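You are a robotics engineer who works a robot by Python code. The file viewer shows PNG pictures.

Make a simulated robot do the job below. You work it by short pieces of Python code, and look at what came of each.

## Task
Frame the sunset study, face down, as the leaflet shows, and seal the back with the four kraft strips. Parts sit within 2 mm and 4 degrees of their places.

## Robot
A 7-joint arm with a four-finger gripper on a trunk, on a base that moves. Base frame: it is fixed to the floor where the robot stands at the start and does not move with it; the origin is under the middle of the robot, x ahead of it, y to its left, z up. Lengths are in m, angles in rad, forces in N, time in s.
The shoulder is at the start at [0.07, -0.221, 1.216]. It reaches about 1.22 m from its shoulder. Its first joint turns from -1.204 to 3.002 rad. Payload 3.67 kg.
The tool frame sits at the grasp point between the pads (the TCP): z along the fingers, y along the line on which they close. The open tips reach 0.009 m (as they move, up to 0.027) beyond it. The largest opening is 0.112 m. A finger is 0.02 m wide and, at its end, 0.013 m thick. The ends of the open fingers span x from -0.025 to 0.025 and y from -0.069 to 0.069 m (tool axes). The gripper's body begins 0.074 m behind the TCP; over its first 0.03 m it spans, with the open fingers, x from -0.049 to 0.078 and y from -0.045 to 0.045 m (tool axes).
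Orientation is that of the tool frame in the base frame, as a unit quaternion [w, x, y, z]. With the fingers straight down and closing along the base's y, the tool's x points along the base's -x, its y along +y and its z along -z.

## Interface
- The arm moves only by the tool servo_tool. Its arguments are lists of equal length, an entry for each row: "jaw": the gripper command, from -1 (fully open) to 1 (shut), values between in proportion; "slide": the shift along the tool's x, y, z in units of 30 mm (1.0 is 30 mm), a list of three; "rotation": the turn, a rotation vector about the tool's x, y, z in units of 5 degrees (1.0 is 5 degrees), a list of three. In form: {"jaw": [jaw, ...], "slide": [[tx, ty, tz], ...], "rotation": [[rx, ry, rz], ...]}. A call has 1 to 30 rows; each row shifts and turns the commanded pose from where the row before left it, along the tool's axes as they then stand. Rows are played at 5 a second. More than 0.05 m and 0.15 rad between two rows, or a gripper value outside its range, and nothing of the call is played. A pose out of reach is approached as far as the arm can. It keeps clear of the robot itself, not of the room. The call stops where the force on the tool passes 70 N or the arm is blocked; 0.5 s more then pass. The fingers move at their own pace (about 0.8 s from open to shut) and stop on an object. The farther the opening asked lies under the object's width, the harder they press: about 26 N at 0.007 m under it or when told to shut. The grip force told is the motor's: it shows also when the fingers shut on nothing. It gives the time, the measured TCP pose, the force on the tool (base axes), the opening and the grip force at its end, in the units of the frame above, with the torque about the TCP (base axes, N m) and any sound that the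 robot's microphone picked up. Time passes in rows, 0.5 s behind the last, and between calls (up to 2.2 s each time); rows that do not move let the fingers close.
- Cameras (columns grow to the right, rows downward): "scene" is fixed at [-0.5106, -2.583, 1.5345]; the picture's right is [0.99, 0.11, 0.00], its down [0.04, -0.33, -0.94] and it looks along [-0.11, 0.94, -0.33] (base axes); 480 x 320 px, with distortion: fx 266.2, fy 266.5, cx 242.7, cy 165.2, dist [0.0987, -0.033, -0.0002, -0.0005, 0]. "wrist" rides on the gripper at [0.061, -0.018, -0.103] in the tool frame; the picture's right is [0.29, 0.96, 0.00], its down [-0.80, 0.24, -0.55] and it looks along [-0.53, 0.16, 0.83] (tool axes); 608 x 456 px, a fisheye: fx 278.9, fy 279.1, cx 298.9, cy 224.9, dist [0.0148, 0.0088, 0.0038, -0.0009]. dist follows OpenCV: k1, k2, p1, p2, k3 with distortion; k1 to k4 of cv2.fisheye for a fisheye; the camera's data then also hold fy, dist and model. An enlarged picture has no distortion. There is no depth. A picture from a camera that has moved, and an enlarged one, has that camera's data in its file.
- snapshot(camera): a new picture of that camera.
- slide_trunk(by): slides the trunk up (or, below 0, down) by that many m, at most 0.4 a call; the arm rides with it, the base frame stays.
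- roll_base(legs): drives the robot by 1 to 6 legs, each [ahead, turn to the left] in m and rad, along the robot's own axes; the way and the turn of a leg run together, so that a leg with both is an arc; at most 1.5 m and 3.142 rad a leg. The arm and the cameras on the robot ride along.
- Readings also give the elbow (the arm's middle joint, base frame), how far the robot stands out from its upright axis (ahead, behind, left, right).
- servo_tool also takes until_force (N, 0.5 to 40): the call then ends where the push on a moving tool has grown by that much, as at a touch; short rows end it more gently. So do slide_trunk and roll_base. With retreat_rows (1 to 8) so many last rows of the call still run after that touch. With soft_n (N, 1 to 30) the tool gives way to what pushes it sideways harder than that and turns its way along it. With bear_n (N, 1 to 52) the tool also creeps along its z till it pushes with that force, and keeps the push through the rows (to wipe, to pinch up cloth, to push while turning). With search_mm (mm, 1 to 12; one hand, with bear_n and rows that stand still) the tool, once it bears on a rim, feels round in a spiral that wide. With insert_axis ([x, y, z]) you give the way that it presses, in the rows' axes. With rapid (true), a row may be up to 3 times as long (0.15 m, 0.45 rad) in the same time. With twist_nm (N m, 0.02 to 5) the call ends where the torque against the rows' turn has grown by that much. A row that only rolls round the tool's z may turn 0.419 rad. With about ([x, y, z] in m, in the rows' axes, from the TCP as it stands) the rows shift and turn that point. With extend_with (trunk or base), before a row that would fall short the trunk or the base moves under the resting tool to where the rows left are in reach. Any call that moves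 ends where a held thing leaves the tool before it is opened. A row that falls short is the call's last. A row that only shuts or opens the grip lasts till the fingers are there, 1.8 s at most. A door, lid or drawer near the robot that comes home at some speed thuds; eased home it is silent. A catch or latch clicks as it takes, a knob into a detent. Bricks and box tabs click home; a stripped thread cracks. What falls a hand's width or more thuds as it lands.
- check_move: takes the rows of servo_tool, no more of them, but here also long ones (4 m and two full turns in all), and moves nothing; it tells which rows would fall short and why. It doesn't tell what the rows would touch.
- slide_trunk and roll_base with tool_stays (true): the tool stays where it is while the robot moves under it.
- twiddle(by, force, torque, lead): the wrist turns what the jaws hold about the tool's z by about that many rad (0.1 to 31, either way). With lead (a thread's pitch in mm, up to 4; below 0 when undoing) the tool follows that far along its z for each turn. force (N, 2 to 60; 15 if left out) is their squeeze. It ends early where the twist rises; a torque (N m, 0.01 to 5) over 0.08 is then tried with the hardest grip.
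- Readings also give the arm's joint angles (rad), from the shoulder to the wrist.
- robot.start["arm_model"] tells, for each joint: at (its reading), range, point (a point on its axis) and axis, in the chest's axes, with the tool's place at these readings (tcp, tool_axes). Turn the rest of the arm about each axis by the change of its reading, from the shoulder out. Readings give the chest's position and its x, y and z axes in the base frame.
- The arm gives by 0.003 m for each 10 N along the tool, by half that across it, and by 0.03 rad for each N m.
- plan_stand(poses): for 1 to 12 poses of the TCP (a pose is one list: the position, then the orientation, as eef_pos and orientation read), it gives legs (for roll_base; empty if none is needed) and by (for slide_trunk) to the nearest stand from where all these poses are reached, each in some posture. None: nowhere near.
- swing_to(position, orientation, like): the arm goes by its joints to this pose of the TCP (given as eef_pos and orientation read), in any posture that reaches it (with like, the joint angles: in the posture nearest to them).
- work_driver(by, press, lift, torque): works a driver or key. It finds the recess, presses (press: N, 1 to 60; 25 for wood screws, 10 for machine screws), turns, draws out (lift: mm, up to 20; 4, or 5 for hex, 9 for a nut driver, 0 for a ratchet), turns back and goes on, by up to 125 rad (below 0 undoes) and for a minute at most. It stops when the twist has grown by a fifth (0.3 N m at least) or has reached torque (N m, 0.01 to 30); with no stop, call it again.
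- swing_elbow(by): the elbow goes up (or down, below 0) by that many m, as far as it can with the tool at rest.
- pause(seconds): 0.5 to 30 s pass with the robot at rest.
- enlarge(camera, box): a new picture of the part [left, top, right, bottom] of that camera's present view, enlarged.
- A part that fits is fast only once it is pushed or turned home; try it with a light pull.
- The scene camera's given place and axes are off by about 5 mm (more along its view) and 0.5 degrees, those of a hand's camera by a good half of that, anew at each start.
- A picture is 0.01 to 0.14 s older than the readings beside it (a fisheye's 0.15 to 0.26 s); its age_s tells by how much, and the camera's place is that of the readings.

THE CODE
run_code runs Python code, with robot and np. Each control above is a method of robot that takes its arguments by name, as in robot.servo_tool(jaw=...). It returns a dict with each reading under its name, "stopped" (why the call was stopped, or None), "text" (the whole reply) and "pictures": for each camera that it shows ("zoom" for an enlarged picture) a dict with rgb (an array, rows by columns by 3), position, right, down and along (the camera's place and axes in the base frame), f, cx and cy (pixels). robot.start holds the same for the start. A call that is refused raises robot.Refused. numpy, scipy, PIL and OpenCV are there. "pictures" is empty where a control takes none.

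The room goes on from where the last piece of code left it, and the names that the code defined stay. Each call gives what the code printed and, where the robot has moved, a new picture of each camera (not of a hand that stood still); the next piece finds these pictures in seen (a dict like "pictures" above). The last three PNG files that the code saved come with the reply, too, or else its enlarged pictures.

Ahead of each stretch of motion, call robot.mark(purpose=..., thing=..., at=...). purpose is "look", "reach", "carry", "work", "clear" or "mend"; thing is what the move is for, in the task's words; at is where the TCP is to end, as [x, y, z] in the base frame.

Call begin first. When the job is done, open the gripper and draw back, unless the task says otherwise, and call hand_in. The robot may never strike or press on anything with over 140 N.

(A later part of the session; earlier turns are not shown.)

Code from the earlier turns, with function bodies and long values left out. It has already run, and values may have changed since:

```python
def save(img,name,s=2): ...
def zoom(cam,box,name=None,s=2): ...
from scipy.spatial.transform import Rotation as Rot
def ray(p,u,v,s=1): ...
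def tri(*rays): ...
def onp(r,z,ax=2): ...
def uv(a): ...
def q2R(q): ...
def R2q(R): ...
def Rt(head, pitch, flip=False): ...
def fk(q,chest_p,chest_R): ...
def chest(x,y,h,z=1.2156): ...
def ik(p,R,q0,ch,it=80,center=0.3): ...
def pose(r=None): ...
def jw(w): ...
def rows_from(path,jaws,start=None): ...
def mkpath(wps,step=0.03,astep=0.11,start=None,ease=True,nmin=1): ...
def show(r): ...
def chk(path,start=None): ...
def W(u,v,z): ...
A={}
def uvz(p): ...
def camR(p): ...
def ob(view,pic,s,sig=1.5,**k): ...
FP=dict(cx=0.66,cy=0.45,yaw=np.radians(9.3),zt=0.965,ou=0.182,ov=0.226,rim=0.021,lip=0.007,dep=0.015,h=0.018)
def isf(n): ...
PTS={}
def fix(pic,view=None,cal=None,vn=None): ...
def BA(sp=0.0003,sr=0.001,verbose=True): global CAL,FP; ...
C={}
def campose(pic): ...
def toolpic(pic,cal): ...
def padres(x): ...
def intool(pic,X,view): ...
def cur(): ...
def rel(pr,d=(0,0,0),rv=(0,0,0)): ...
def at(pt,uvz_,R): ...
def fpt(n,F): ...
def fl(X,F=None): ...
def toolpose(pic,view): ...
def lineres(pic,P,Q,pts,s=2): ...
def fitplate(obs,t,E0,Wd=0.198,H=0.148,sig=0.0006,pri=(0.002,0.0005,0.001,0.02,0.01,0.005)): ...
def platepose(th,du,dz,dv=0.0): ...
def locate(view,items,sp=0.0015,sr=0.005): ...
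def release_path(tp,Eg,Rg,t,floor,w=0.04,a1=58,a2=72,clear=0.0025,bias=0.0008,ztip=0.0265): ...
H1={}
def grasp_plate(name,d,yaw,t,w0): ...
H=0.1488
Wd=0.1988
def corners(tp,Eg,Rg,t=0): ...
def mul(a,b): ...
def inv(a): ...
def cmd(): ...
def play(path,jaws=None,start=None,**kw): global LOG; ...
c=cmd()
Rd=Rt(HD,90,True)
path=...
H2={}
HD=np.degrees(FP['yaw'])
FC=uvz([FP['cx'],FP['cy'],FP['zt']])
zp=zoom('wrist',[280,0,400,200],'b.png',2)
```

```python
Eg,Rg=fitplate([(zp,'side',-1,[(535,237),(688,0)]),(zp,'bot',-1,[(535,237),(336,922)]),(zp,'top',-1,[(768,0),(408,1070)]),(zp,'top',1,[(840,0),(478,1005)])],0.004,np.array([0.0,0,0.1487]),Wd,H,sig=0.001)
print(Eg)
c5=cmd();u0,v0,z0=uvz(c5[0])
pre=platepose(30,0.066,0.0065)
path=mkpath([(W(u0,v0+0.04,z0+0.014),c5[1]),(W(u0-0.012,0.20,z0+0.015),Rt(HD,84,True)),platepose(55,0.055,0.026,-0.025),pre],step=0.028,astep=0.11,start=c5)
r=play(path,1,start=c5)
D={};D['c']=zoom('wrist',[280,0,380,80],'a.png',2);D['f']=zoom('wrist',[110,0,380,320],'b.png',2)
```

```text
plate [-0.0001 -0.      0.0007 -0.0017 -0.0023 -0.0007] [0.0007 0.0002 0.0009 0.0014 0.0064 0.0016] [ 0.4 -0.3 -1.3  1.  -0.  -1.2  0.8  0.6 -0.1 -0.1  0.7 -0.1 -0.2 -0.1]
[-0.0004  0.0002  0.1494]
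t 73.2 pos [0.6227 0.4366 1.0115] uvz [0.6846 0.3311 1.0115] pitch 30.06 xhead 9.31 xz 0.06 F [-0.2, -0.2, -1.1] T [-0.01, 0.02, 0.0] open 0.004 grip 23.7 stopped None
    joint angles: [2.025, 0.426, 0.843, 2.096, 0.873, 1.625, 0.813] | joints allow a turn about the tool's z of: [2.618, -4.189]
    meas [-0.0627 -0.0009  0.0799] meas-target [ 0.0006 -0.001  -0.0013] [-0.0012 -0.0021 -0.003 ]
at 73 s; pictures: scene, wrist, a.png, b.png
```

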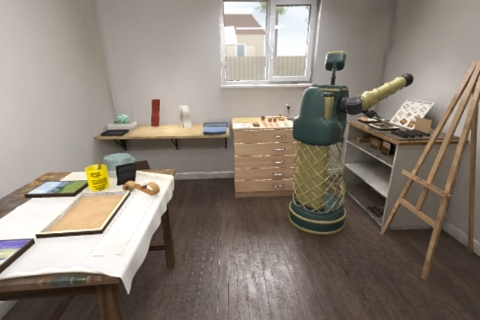

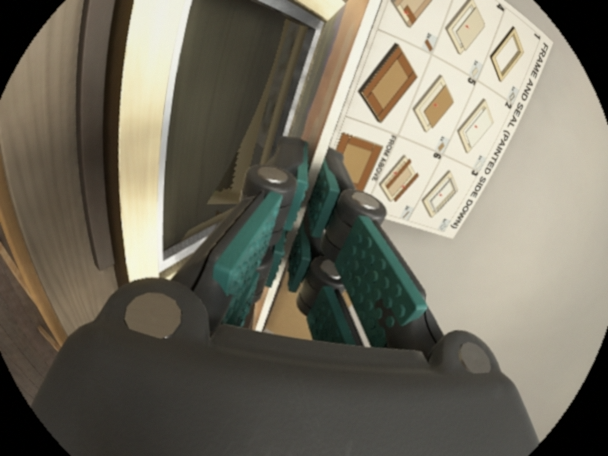

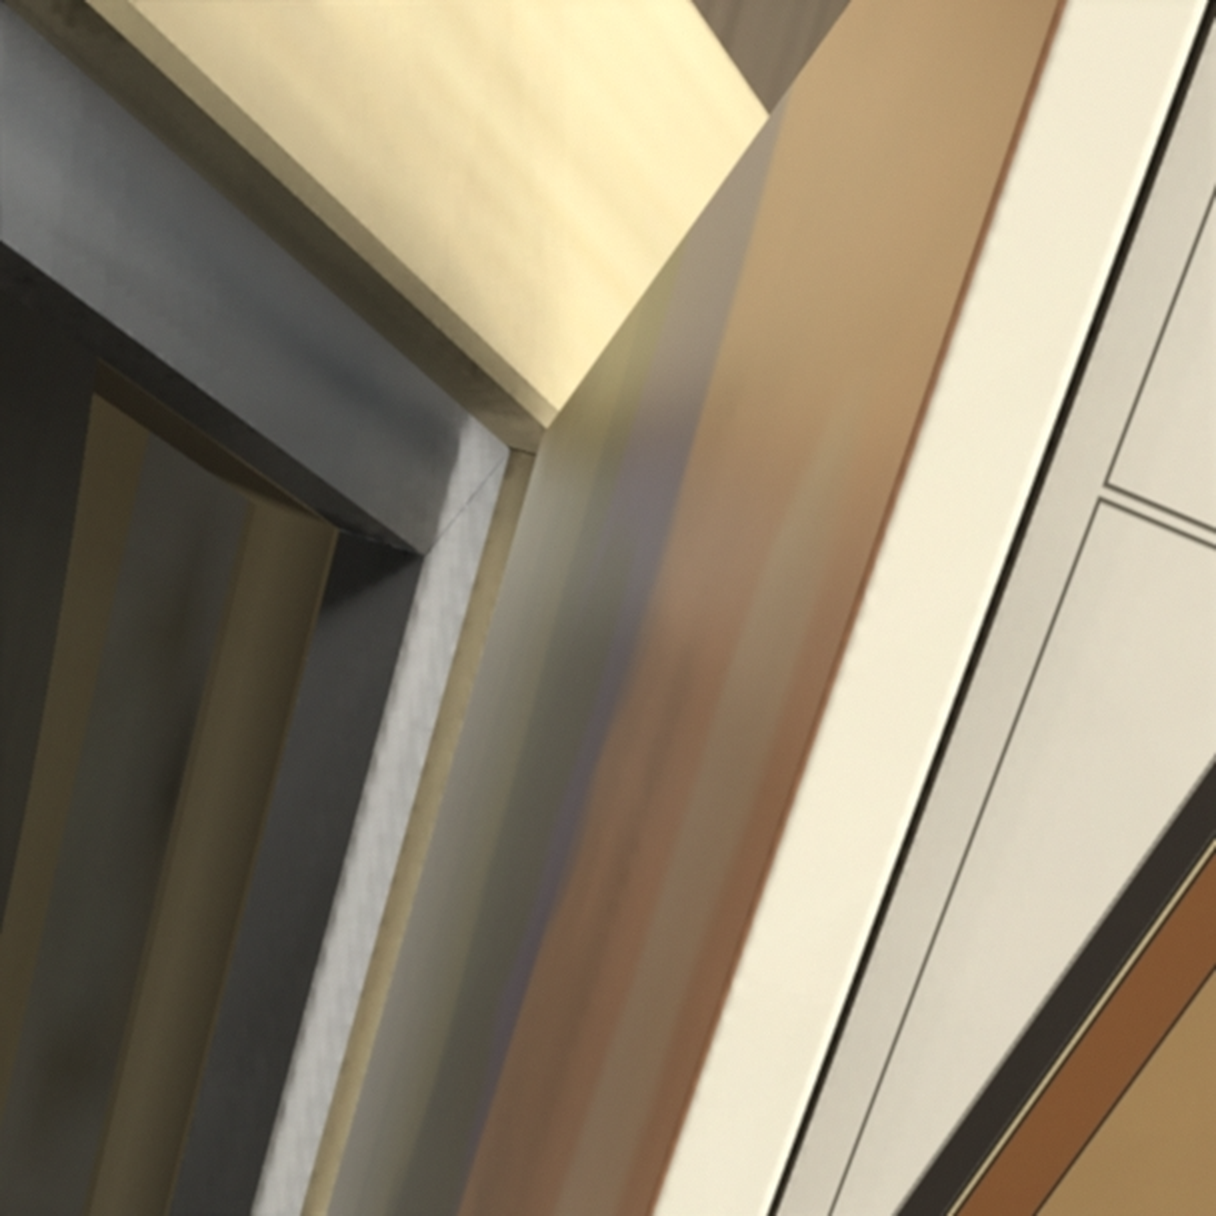

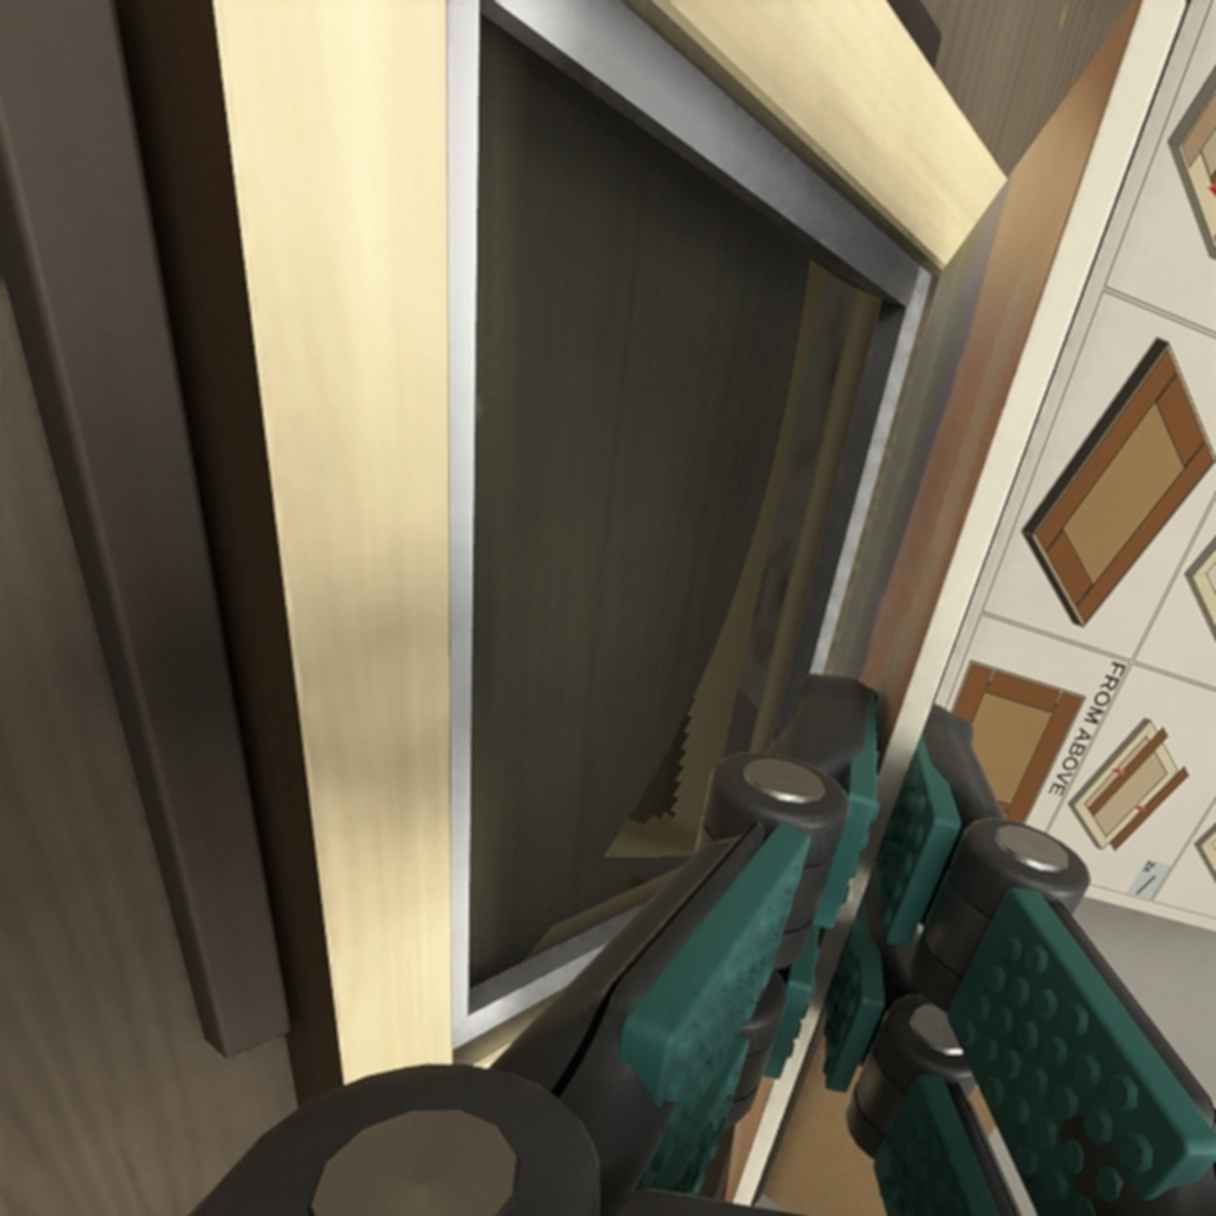

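```python
tp=locate('E3',[(D['c'],dict(w_nh__w_fh=[(83,0),(543,428)],w_fh__r_fh=[(512,448),(534,454)],o_nh__o_fh=[(691,0),(768,116)])),(D['f'],dict(o_nl__o_nh=[(213,0),(344,1082)],i_nl__i_nh=[(446,0),(452,1060)],o_nh__o_fh=[(887,0)],w_nl__w_fl=[(462,1062),(512,1036)],w_nh__w_fh=[(650,0)]))])
Eg,Rg=fitplate([(D['c'],'side',-1,[(543,430),(851,0)]),(D['f'],'side',-1,[(1135,0)]),(D['c'],'bot',-1,[(543,430),(326,1215)]),(D['c'],'top',-1,[(1067,0),(651,1215)]),(D['c'],'top',1,[(1205,0),(767,1215)]),(D['f'],'top',-1,[(733,1202)]),(D['f'],'top',1,[(751,1204)])],0.004,np.array([0.0,0,0.1487]),Wd,H,sig=0.001,pri=(0.002,0.0005,0.001,0.02,0.004,0.005))
corners(tp,Eg,Rg,0.004);print(Eg,fl(tp[0]+tp[1]@Eg))
```

```text
locate [ 0.   0.3 -0.5 -0.4 -0.1  0.1 -0.5 -0.1  0.3  0.9 -0.6 -1.3  0.3  0.1  0.   0.5 -1.8  0.2 -0.1 -0.7] 
 true-meas [-0.0024  0.0009  0.001 ] [-0.0022  0.0027  0.0018]
plate [-0.0006  0.0002  0.0007  0.0211 -0.0002 -0.0021] [0.0005 0.0002 0.0008 0.0013 0.0033 0.001 ] [ 0.3  0.  -0.2  0.  -0.2 -1.2 -0.6  1.3  0.6  0.  -0.2 -0.3  0.5  0.7  1.1 -0.1 -0.4]
  corner 1 0 [0.0616 0.0987 0.0017]
  corner -1 0 [ 0.0618 -0.1001  0.0024]
  corner 1 1 [-0.0655  0.0989  0.0791]
  corner -1 1 [-0.0653 -0.0999  0.0798]
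[-0.0006 -0.0026  0.1493] [ 0.0627 -0.0006  0.0037]
at 73 s; pictures: none, as the robot has not moved
```

```python
path=[platepose(*a) for a in [(31,0.0635,0.0028),(30,0.0645,0.0008),(29,0.066,-0.0015),(27.5,0.068,-0.0035),(26,0.0705,-0.0045),(24.5,0.0728,-0.0048)]]
r=play(path,1,start=tp,until_force=2.5)
D={};D['c']=zoom('wrist',[280,0,380,80],'a.png',2);D['f']=zoom('wrist',[110,0,380,320],'b.png',2);zoom('scene',[365,108,410,138],'c.png',2.5);
```

```text
t 74.9 pos [0.6237 0.4371 0.9874] uvz [0.6857 0.3315 0.9874] pitch 23.09 xhead 9.18 xz 0.06 F [0.3, 0.0, -0.2] T [-0.05, 0.0, 0.03] open 0.004 grip 23.8 stopped None
    joint angles: [1.981, 0.367, 0.784, 2.084, 0.773, 1.703, 0.899] | joints allow a turn about the tool's z of: [2.618, -3.491]
    meas [-0.0613  0.0003  0.0565] meas-target [ 0.0021 -0.0002 -0.0001] [ 0.0002 -0.0045 -0.0001]
at 75 s; pictures: scene, wrist, a.png, b.png, c.png
```

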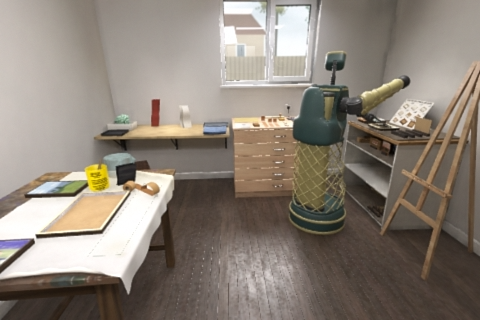

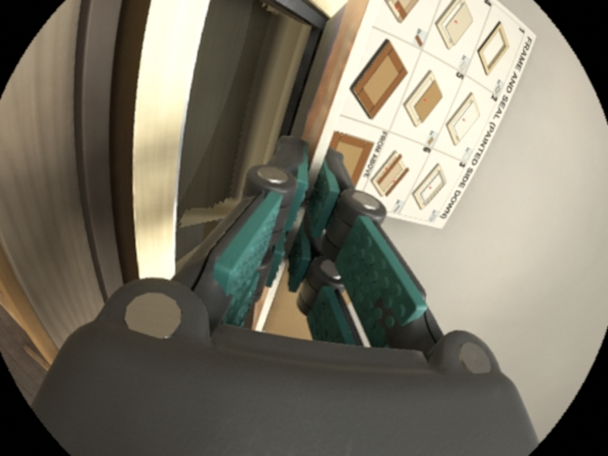

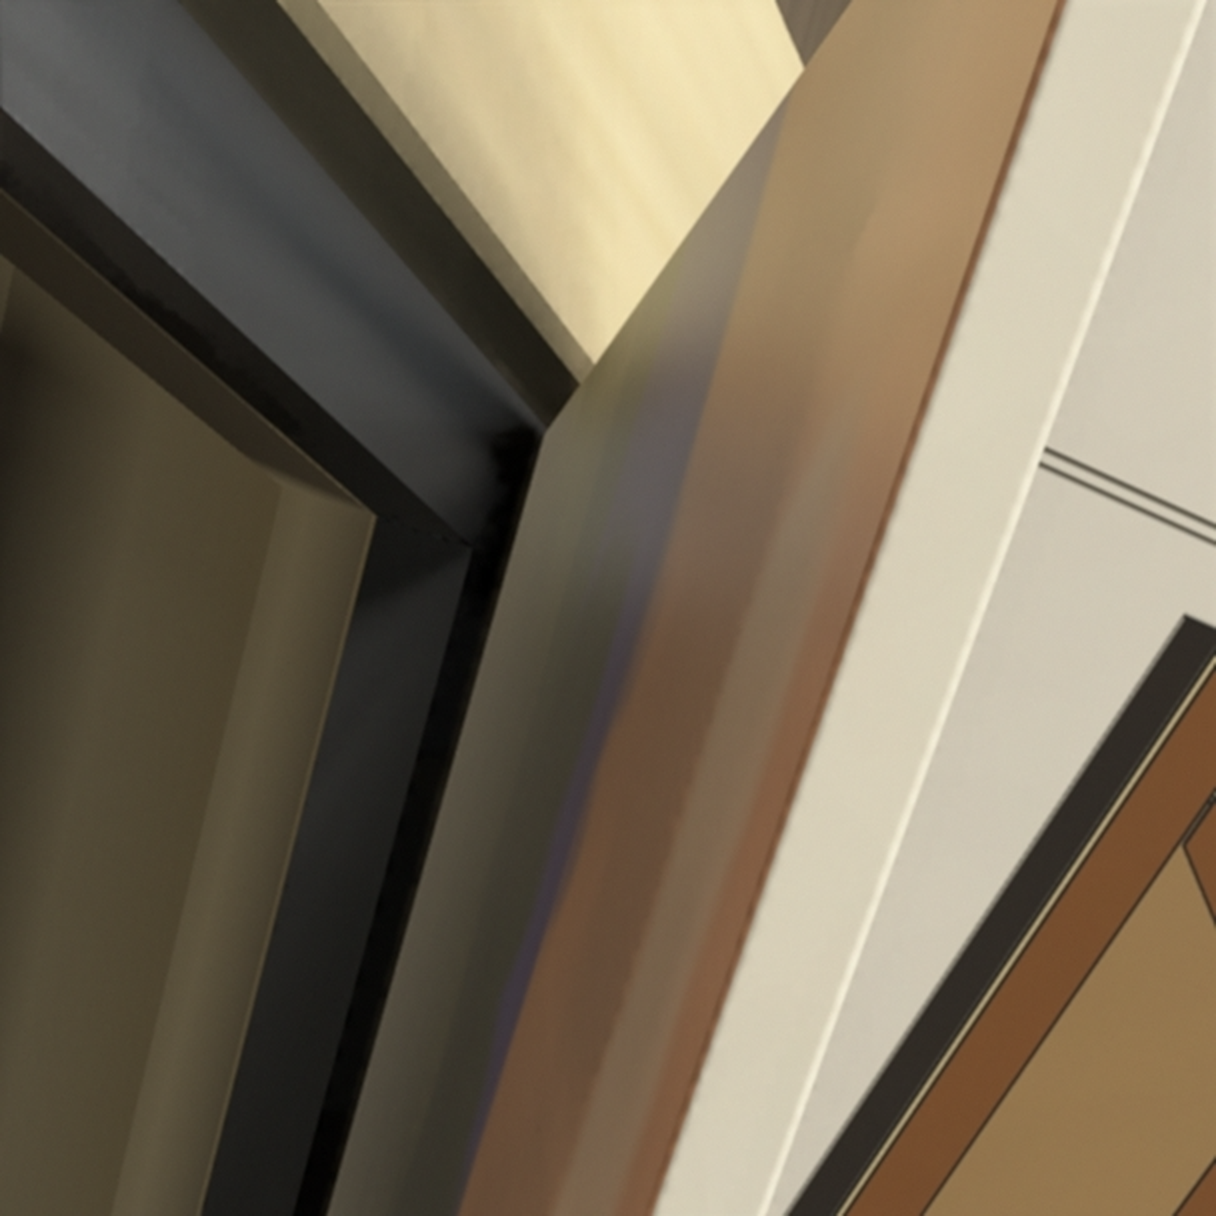

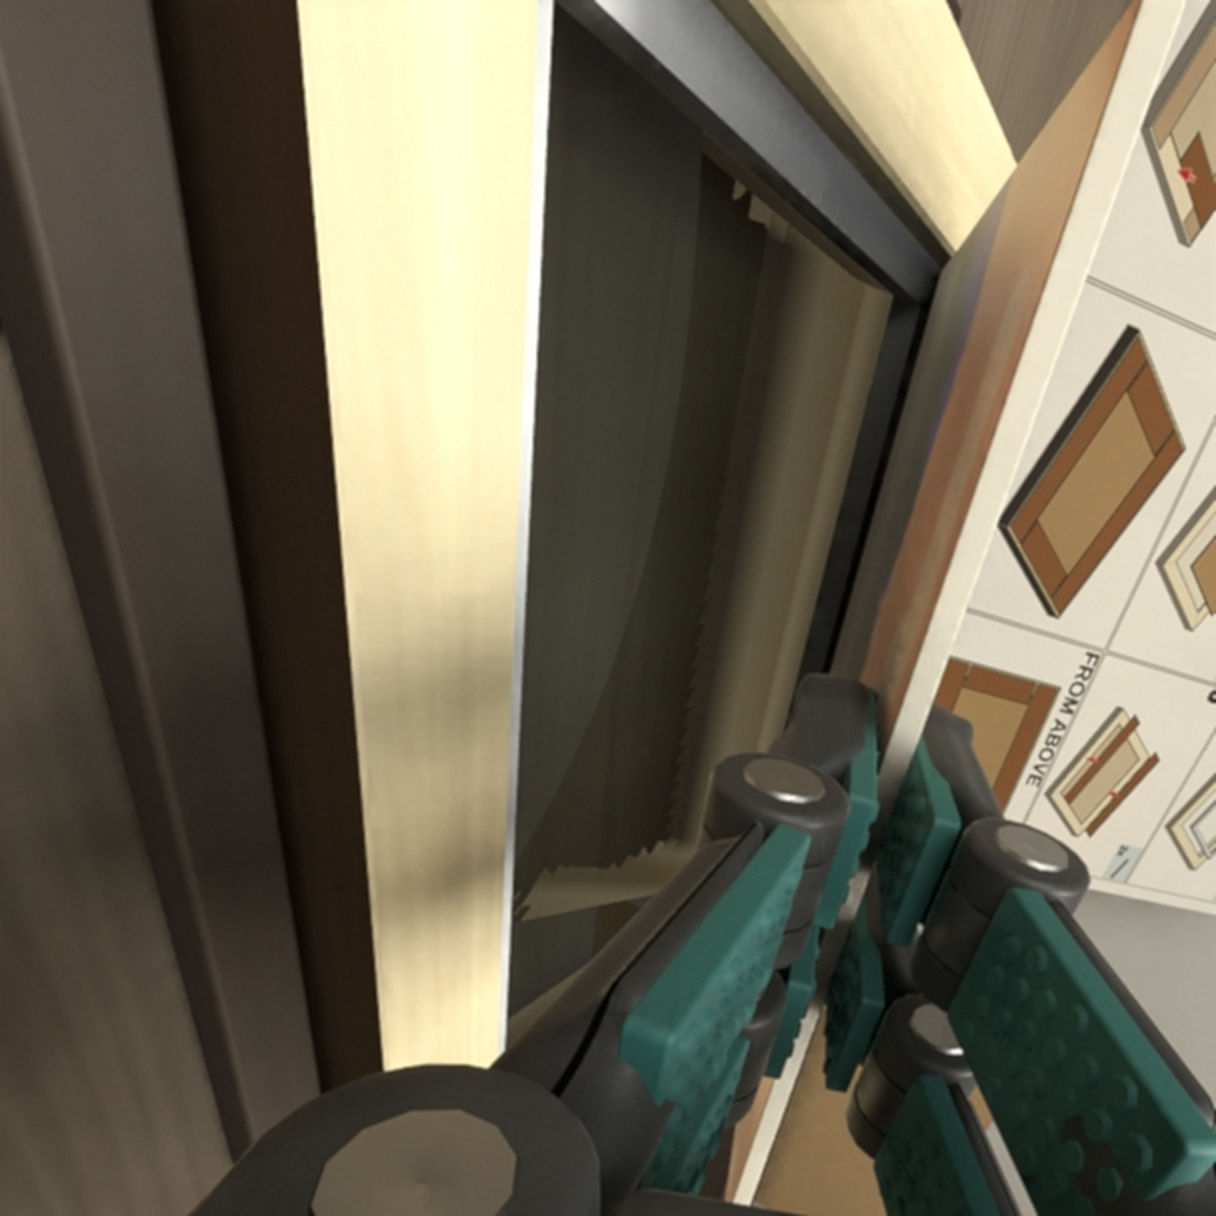

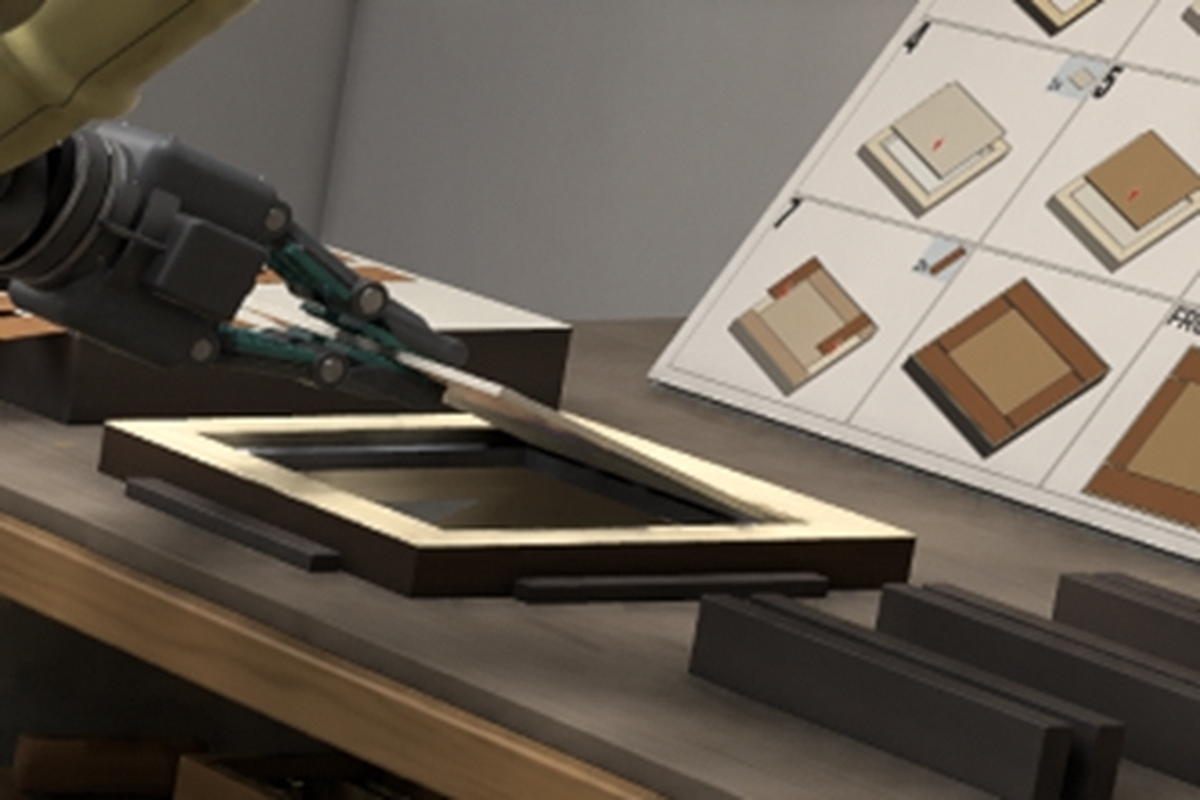

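```python
tp=locate('E4',[(D['c'],dict(w_nh__w_fh=[(275,0),(579,383)],o_nh__o_fh=[(774,0),(804,70)])),(D['f'],dict(o_nl__o_nh=[(297,0),(384,1066)],i_nl__i_nh=[(541,0),(502,1050)],o_nh__o_fh=[(948,0)],w_nh__w_fh=[(746,0)]))])
corners(tp,Eg,Rg,0.004)
P,J,n1=release_path(tp,Eg,Rg,0.004,-0.0072,w=0.044,clear=0.002,bias=0.001)
```

```text
locate [-0.2 -0.3  0.3  0.3 -0.2 -0.8  0.3  1.1 -0.4  0.4 -0.9 -0.8  0.1  0.3 -0.7  0.2] 
 true-meas [ 0.      0.0006 -0.0021] [ 0.0028  0.0025 -0.0004]
  corner 1 0 [ 0.0742  0.0998 -0.0083]
  corner -1 0 [ 0.0741 -0.099  -0.0089]
  corner 1 1 [-0.0613  0.0997  0.0532]
  corner -1 1 [-0.0614 -0.0991  0.0526]
th0,th1 [23.5979 14.8273] s0 0.025930101449019336 shift [-0.0005 -0.0003  0.    ]
at 75 s; pictures: none, as the robot has not moved
```

```python
P,J,n1=release_path(tp,Eg,Rg,0.004,-0.0078,w=0.044,clear=0.0015,bias=0.0018)
r=play(P[1:],J[1:],start=tp)
zoom('wrist',[200,0,500,320],'b.png',2);zoom('scene',[365,108,410,138],'c.png',2);
```

```text
th0,th1 [23.8502 14.8672] s0 0.025930101449019336 shift [ 0.0006 -0.0003  0.    ]
t 79.2 pos [0.6184 0.4348 0.9728] uvz [0.6801 0.33   0.9728] pitch 71.79 xhead 9.21 xz 0.08 F [0.1, 0.3, 0.1] T [-0.03, 0.02, -0.02] open 0.044 grip 0.0 stopped None
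    joint angles: [1.95, 0.627, 1.025, 1.934, 1.442, 1.272, 0.365] | joints allow a turn about the tool's z of: [2.618, -3.316]
    meas [-0.069  -0.0008  0.0405] meas-target [-0.001  -0.0014  0.0019] [ 0.001  -0.0025 -0.0014]
at 79 s; pictures: scene, wrist, b.png, c.png
```

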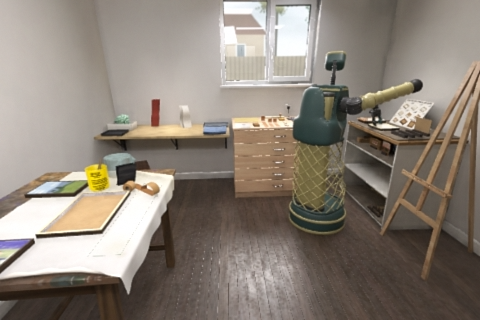

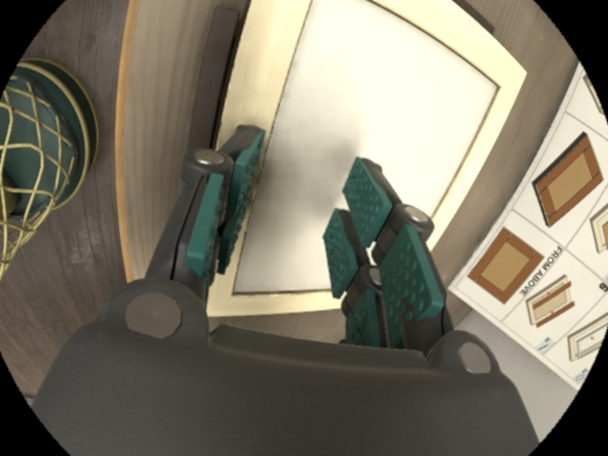

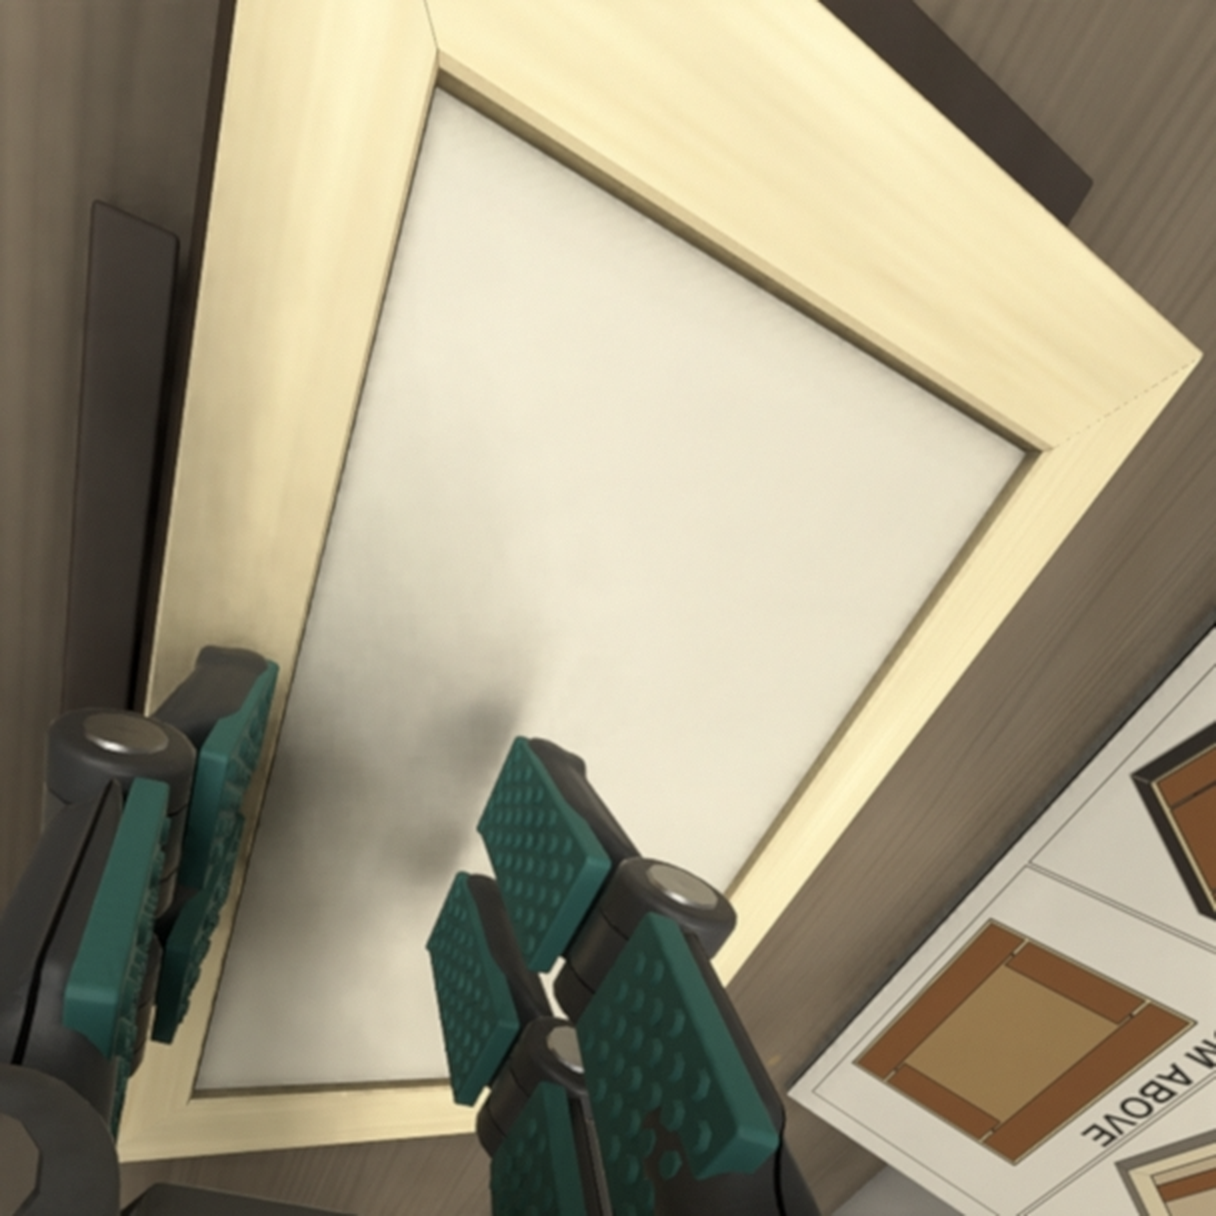

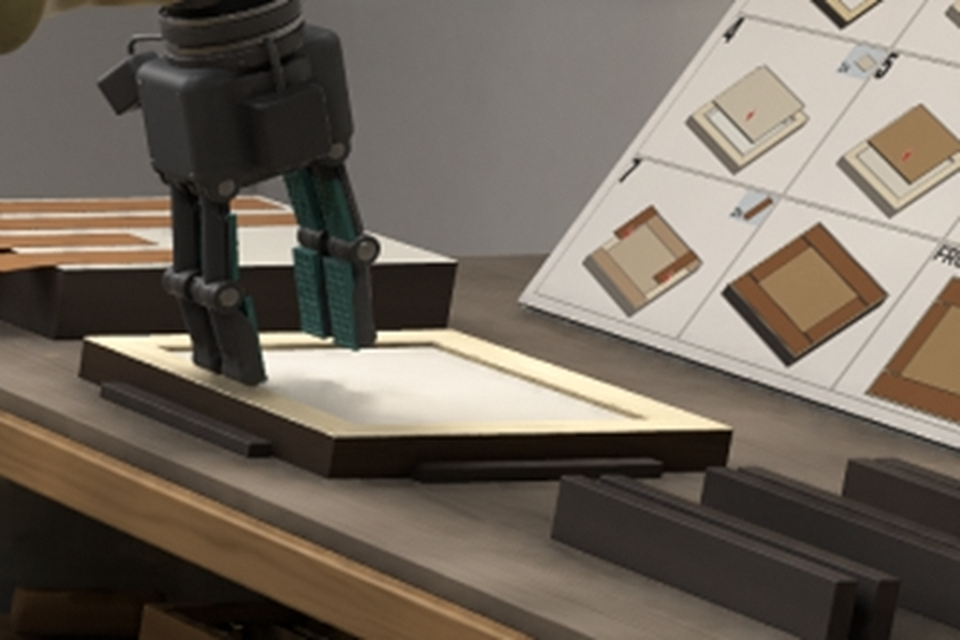

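```python
c=cmd();Rd=Rt(HD,90,True);bk=uvz(PTS['bk_h']);print(bk)
robot.mark(purpose='reach',thing='backing board',at=[float(a) for a in W(bk[0],bk[1]-0.0994,1.06)])
path=mkpath([(W(0.705,0.31,1.02),Rt(HD,76,True)),(W(0.85,0.17,1.115),Rt(HD,87,True)),(W(bk[0],bk[1]-0.0994+0.011,1.125),Rd)],step=0.035,start=c);chk(path,c)
r=play(path,jw(0.04),start=c)
H3={};H3['g']=zoom('wrist',[225,10,400,310],'a.png',2)
```

```text
[0.9233 0.1042 1.0591]
15 rows: every row is in reach
t 83.4 pos [0.9096 0.1636 1.1252] uvz [0.9241 0.0157 1.1252] pitch 89.74 xhead 9.33 xz 0.06 F [0.0, 0.0, 0.4] T [0.01, 0.01, -0.05] open 0.0394 grip 0.0 stopped None
    joint angles: [2.147, 1.134, 1.044, 1.567, 1.798, 1.574, -0.56] | joints allow a turn about the tool's z of: [3.491, -2.443]
    meas [ 0.1762 -0.3148  0.193 ] meas-target [ 0.0008 -0.0007 -0.0001] [-0.001  -0.003   0.0034]
at 83 s; pictures: scene, wrist, a.png
```

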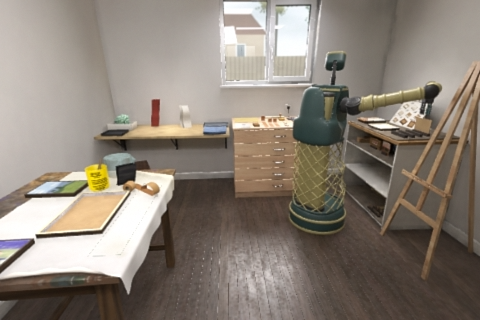

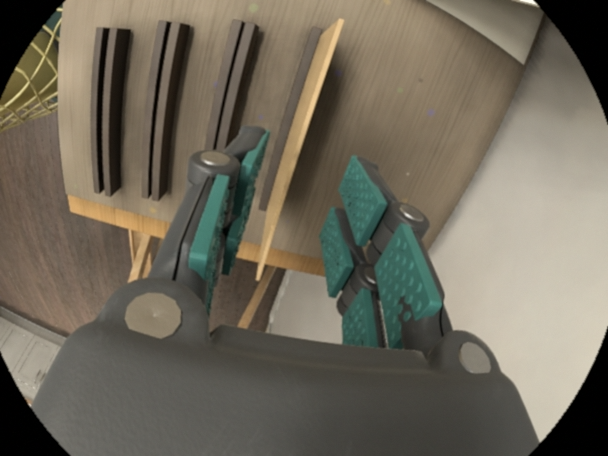

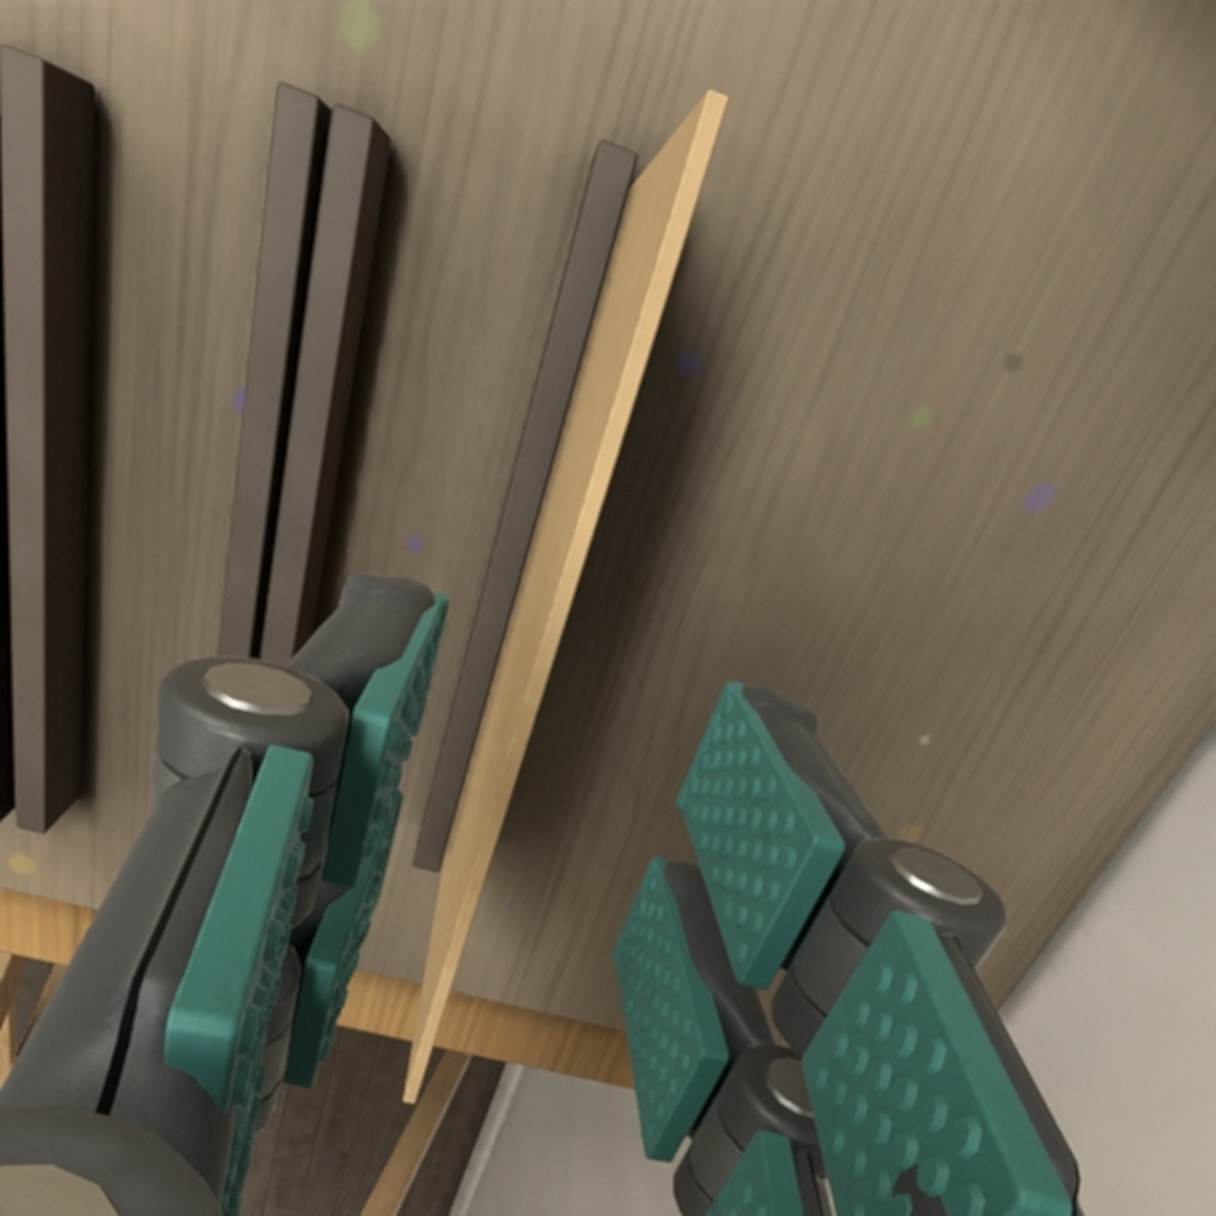

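```python
ob('H3',H3['g'],2,bk_h=(718,93),bk_l=(409,1102),sb_h0=(602,139),sg_h0=(280,81),ss_h3=(42,60),dot6=(360,24),dot11=(21,864),dot12=(1039,497))
ob('C',C['r'],2,dot12=(780,1031));ob('H1',H1['r'],2,bk_l=(560,1175))
FPold=dict(FP);BA(sp=0.001,sr=0.004)
a,b=[intool(H3['g'],PTS[n],'H3') for n in ('bk_h','bk_l')];print(a,b)
U,V=uv(np.degrees(FP['yaw']));HD=np.degrees(FP['yaw']);FC=uvz([FP['cx'],FP['cy'],FP['zt']]);ZT=FC[2];UF=FC[0]+0.075;VC=FC[1]
m=(a+b)/2;yaw=(a[1]-b[1])/0.199
assert abs(m[0]+0.01)<0.004 and abs(m[1])<0.004 and abs(m[2]-0.066)<0.003 and abs(yaw)<0.015
err=grasp_plate('backing board',(m[0],m[1],m[2]-0.001),yaw,0.003,0.04)
zp=zoom('wrist',[280,0,400,200],'b.png',2)
zoom('scene',[385,105,439,141],'c.png',2);
```

```text
cost 58.61133070928599 n 361
CAL [ 0.0004 -0.0009  0.0046 -0.0005  0.0024  0.0012] [0.0004 0.0005 0.0007 0.0018 0.0017 0.0013]
{'cx': (0.6853, 0.0007), 'cy': (0.4455, 0.0007), 'yaw': (0.161, 0.0018), 'zt': (0.9322, 0.001), 'ou': (0.2, 0.0005), 'ov': (0.25, 0.0006), 'rim': (0.0245, 0.0001), 'lip': (0.0067, 0.0001), 'dep': (0.0174, 0.0003), 'h': (0.0205, 0.0003), 'ch': (0.0007, 0.0001)} 9.22549579294669
A [ 0.0001  0.0007 -0.0005  0.0088  0.0023  0.0022]
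B [-0.0003  0.0005  0.0002 -0.0022  0.      0.0012]
C [-0.0007 -0.0012 -0.0005  0.0003  0.003  -0.0085]
D [-0.0006 -0.      0.0008 -0.0011 -0.002  -0.0025]
H1 [ 0.0005 -0.0016 -0.0008 -0.      0.0013 -0.    ]
H2 [-0.0002  0.0016  0.0008 -0.0001 -0.0007  0.001 ]
H3 [ 0.0006  0.0001  0.0005 -0.0001 -0.0017  0.0008]
S [ 0.0002 -0.     -0.0003 -0.0005  0.0019  0.0044]
  big B i_nl [-3.043  -0.1726]
  big D i_fh [-7.4808  3.7251]
  big D i_nl [ 0.4432 -6.1086]
[ 0.0895 -0.0018  0.065 ] [-0.1069 -0.0023  0.0641]
t 86.2 pos [0.9081 0.154  1.062 ] uvz [0.921  0.0064 1.062 ] pitch 90.00 xhead 8.92 xz 0.00 F [0.0, 0.6, 0.3] T [-0.01, -0.01, 0.01] open 0.0032 grip 22.8 stopped None
    mean force: [-0.12, -0.39, 0.15] | joint angles: [2.072, 1.166, 1.035, 1.6, 1.759, 1.497, -0.55] | joints allow a turn about the tool's z of: [3.491, -2.443]
    meas [ 0.174  -0.3225  0.1293] meas-target [-0.0005  0.001   0.0002] [ 0.0002  0.003  -0.0035]
grasp err [ 0.001  -0.0005 -0.0002  0.003   0.0002  0.0035]
t 88.4 pos [0.9097 0.1539 1.1035] uvz [0.9226 0.0061 1.1035] pitch 90.00 xhead 8.92 xz 0.00 F [0.8, 0.1, -0.6] T [0.0, 0.01, 0.02] open 0.0032 grip 22.7 stopped None
    joint angles: [2.119, 1.159, 1.047, 1.587, 1.78, 1.555, -0.555] | joints allow a turn about the tool's z of: [3.491, -2.443]
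    meas [ 0.1738 -0.3227  0.1695] meas-target [-0.0002 -0.0002  0.0002] [-0.      0.0003 -0.0012]
at 88 s; pictures: scene, wrist, b.png, c.png
```

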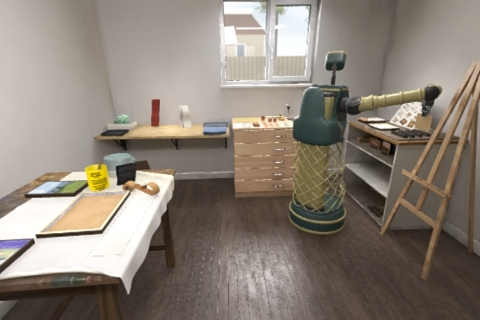

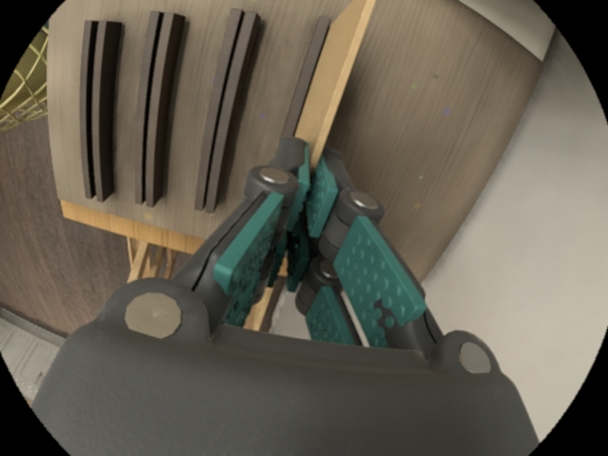

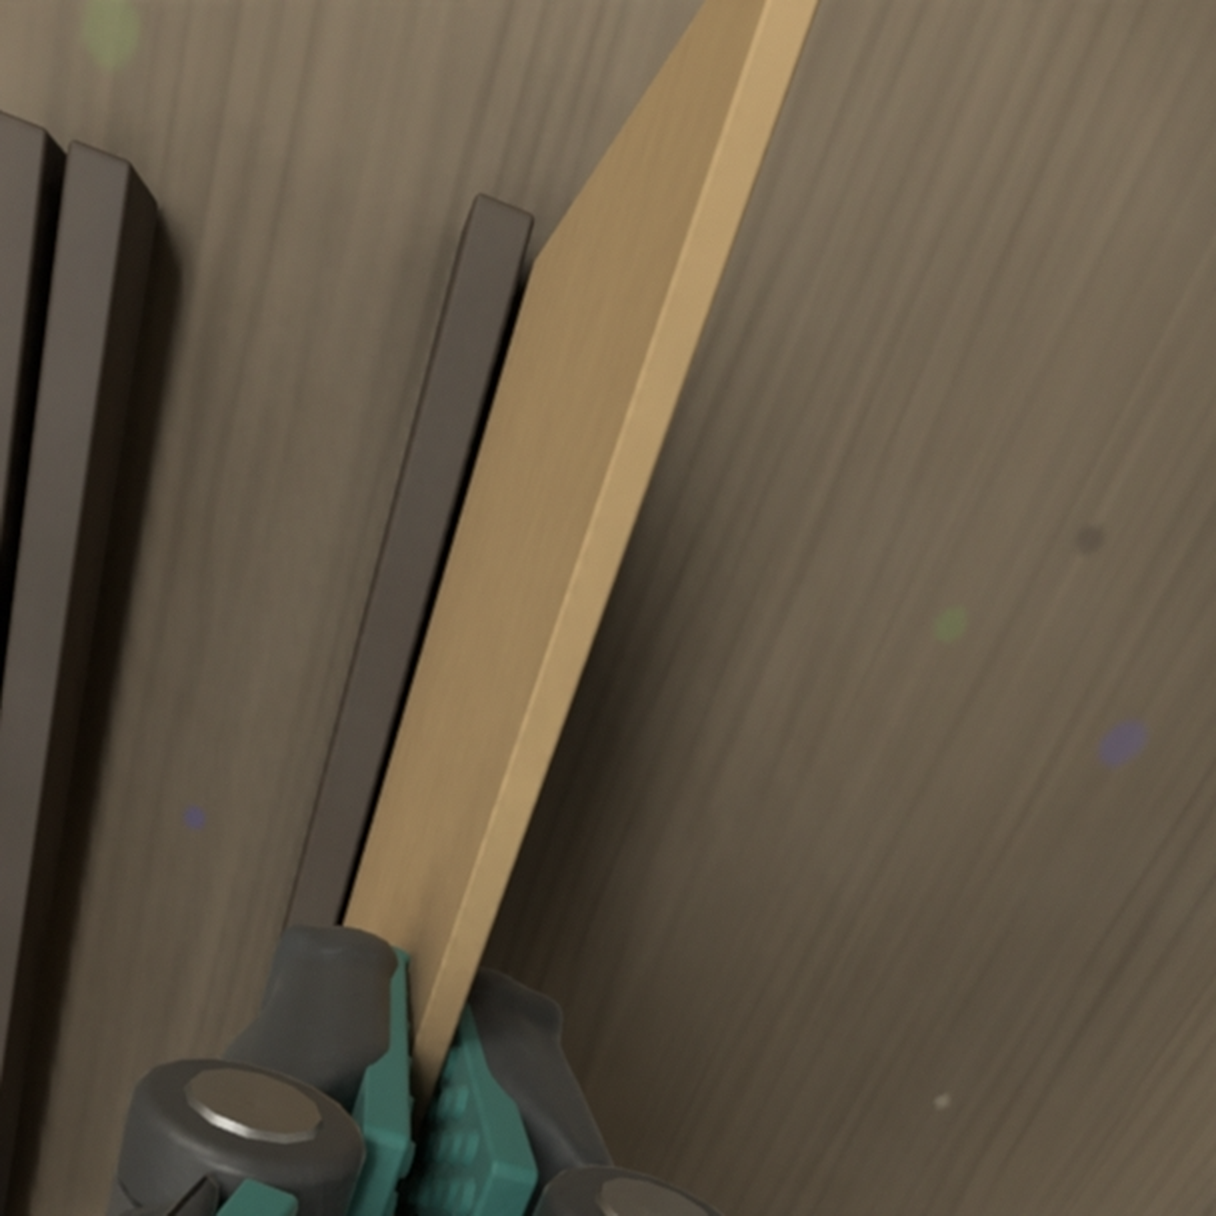

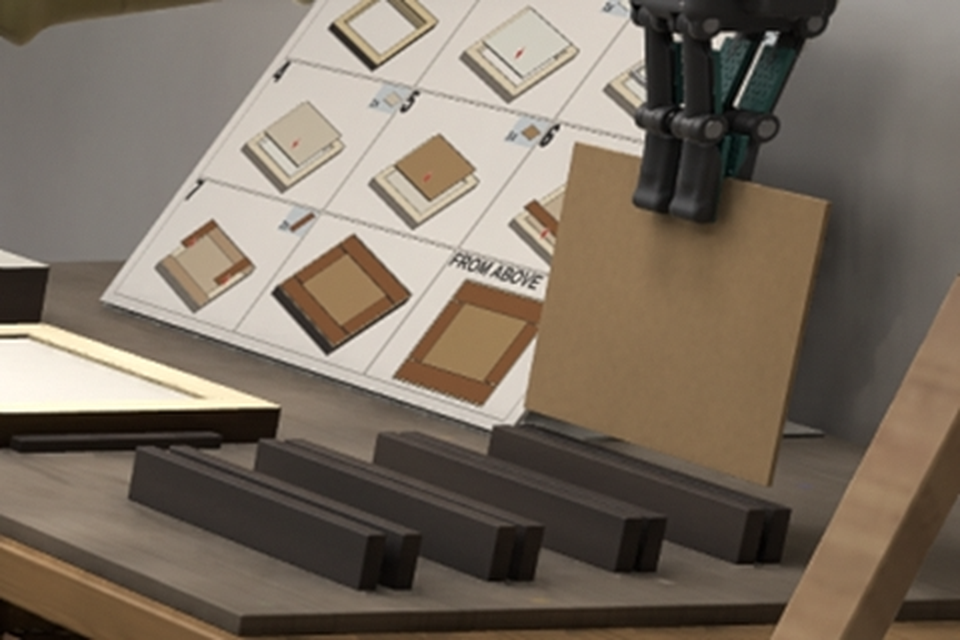

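```python
Eg,Rg=fitplate([(zp,'side',-1,[(533,264),(705,0)]),(zp,'bot',-1,[(533,264),(343,925)]),(zp,'top',-1,[(767,0),(414,1050)]),(zp,'top',1,[(820,0),(468,1000)])],0.003,np.array([-0.001,0,0.1497]),Wd,H,sig=0.001,pri=(0.002,0.0005,0.001,0.02,0.004,0.005))
Eg=Eg+[0,-0.003,0];Rg=Rot.from_rotvec([0.022,0,0]).as_matrix()@Rg;print(Eg)
c5=cmd();e0=fl(c5[0]+c5[1]@Eg);print(e0)
pre=platepose(26,0.068,0.006)
path=mkpath([platepose(88,e0[0]-0.008,0.036,e0[1]+0.03),platepose(60,0.115,0.04,-0.15),platepose(33,0.072,0.022,-0.02),pre],step=0.028,astep=0.11,start=c5)
print(np.array([fl(p+R@Eg) for p,R in path])[:,2])
r=play(path,1,start=c5)
D={};D['c']=zoom('wrist',[280,0,380,80],'a.png',2);D['f']=zoom('wrist',[110,0,380,320],'b.png',2)
```

```text
plate [-0.0014 -0.0002  0.0005 -0.0093 -0.0007 -0.0028] [0.0006 0.0002 0.0009 0.0013 0.0035 0.0015] [ 0.1 -0.2 -0.3  0.2 -0.3 -0.3  0.7  0.1 -0.7 -0.5  0.5 -0.5 -0.2 -0.6]
[-0.0025 -0.002   0.1502]
[ 0.1717 -0.3253  0.0191]
[0.0271 0.036  0.0363 0.0366 0.0369 0.0373 0.038  0.0389 0.0403 0.0408 0.0397 0.0371 0.0334 0.0288 0.0233 0.015  0.0086 0.006 ]
t 93.2 pos [0.6196 0.4357 1.0038] uvz [0.6814 0.3307 1.0038] pitch 25.47 xhead 9.08 xz 0.41 F [-0.3, 0.2, 0.2] T [0.02, 0.08, 0.03] open 0.0032 grip 22.9 stopped None
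    joint angles: [1.936, 0.443, 0.902, 2.096, 0.763, 1.749, 0.805] | joints allow a turn about the tool's z of: [2.618, -4.189]
    meas [-0.0661  0.0017  0.071 ] meas-target [ 0.0009 -0.0007 -0.0009] [ 0.0045  0.0041 -0.001 ]
at 93 s; pictures: scene, wrist, a.png, b.png
```

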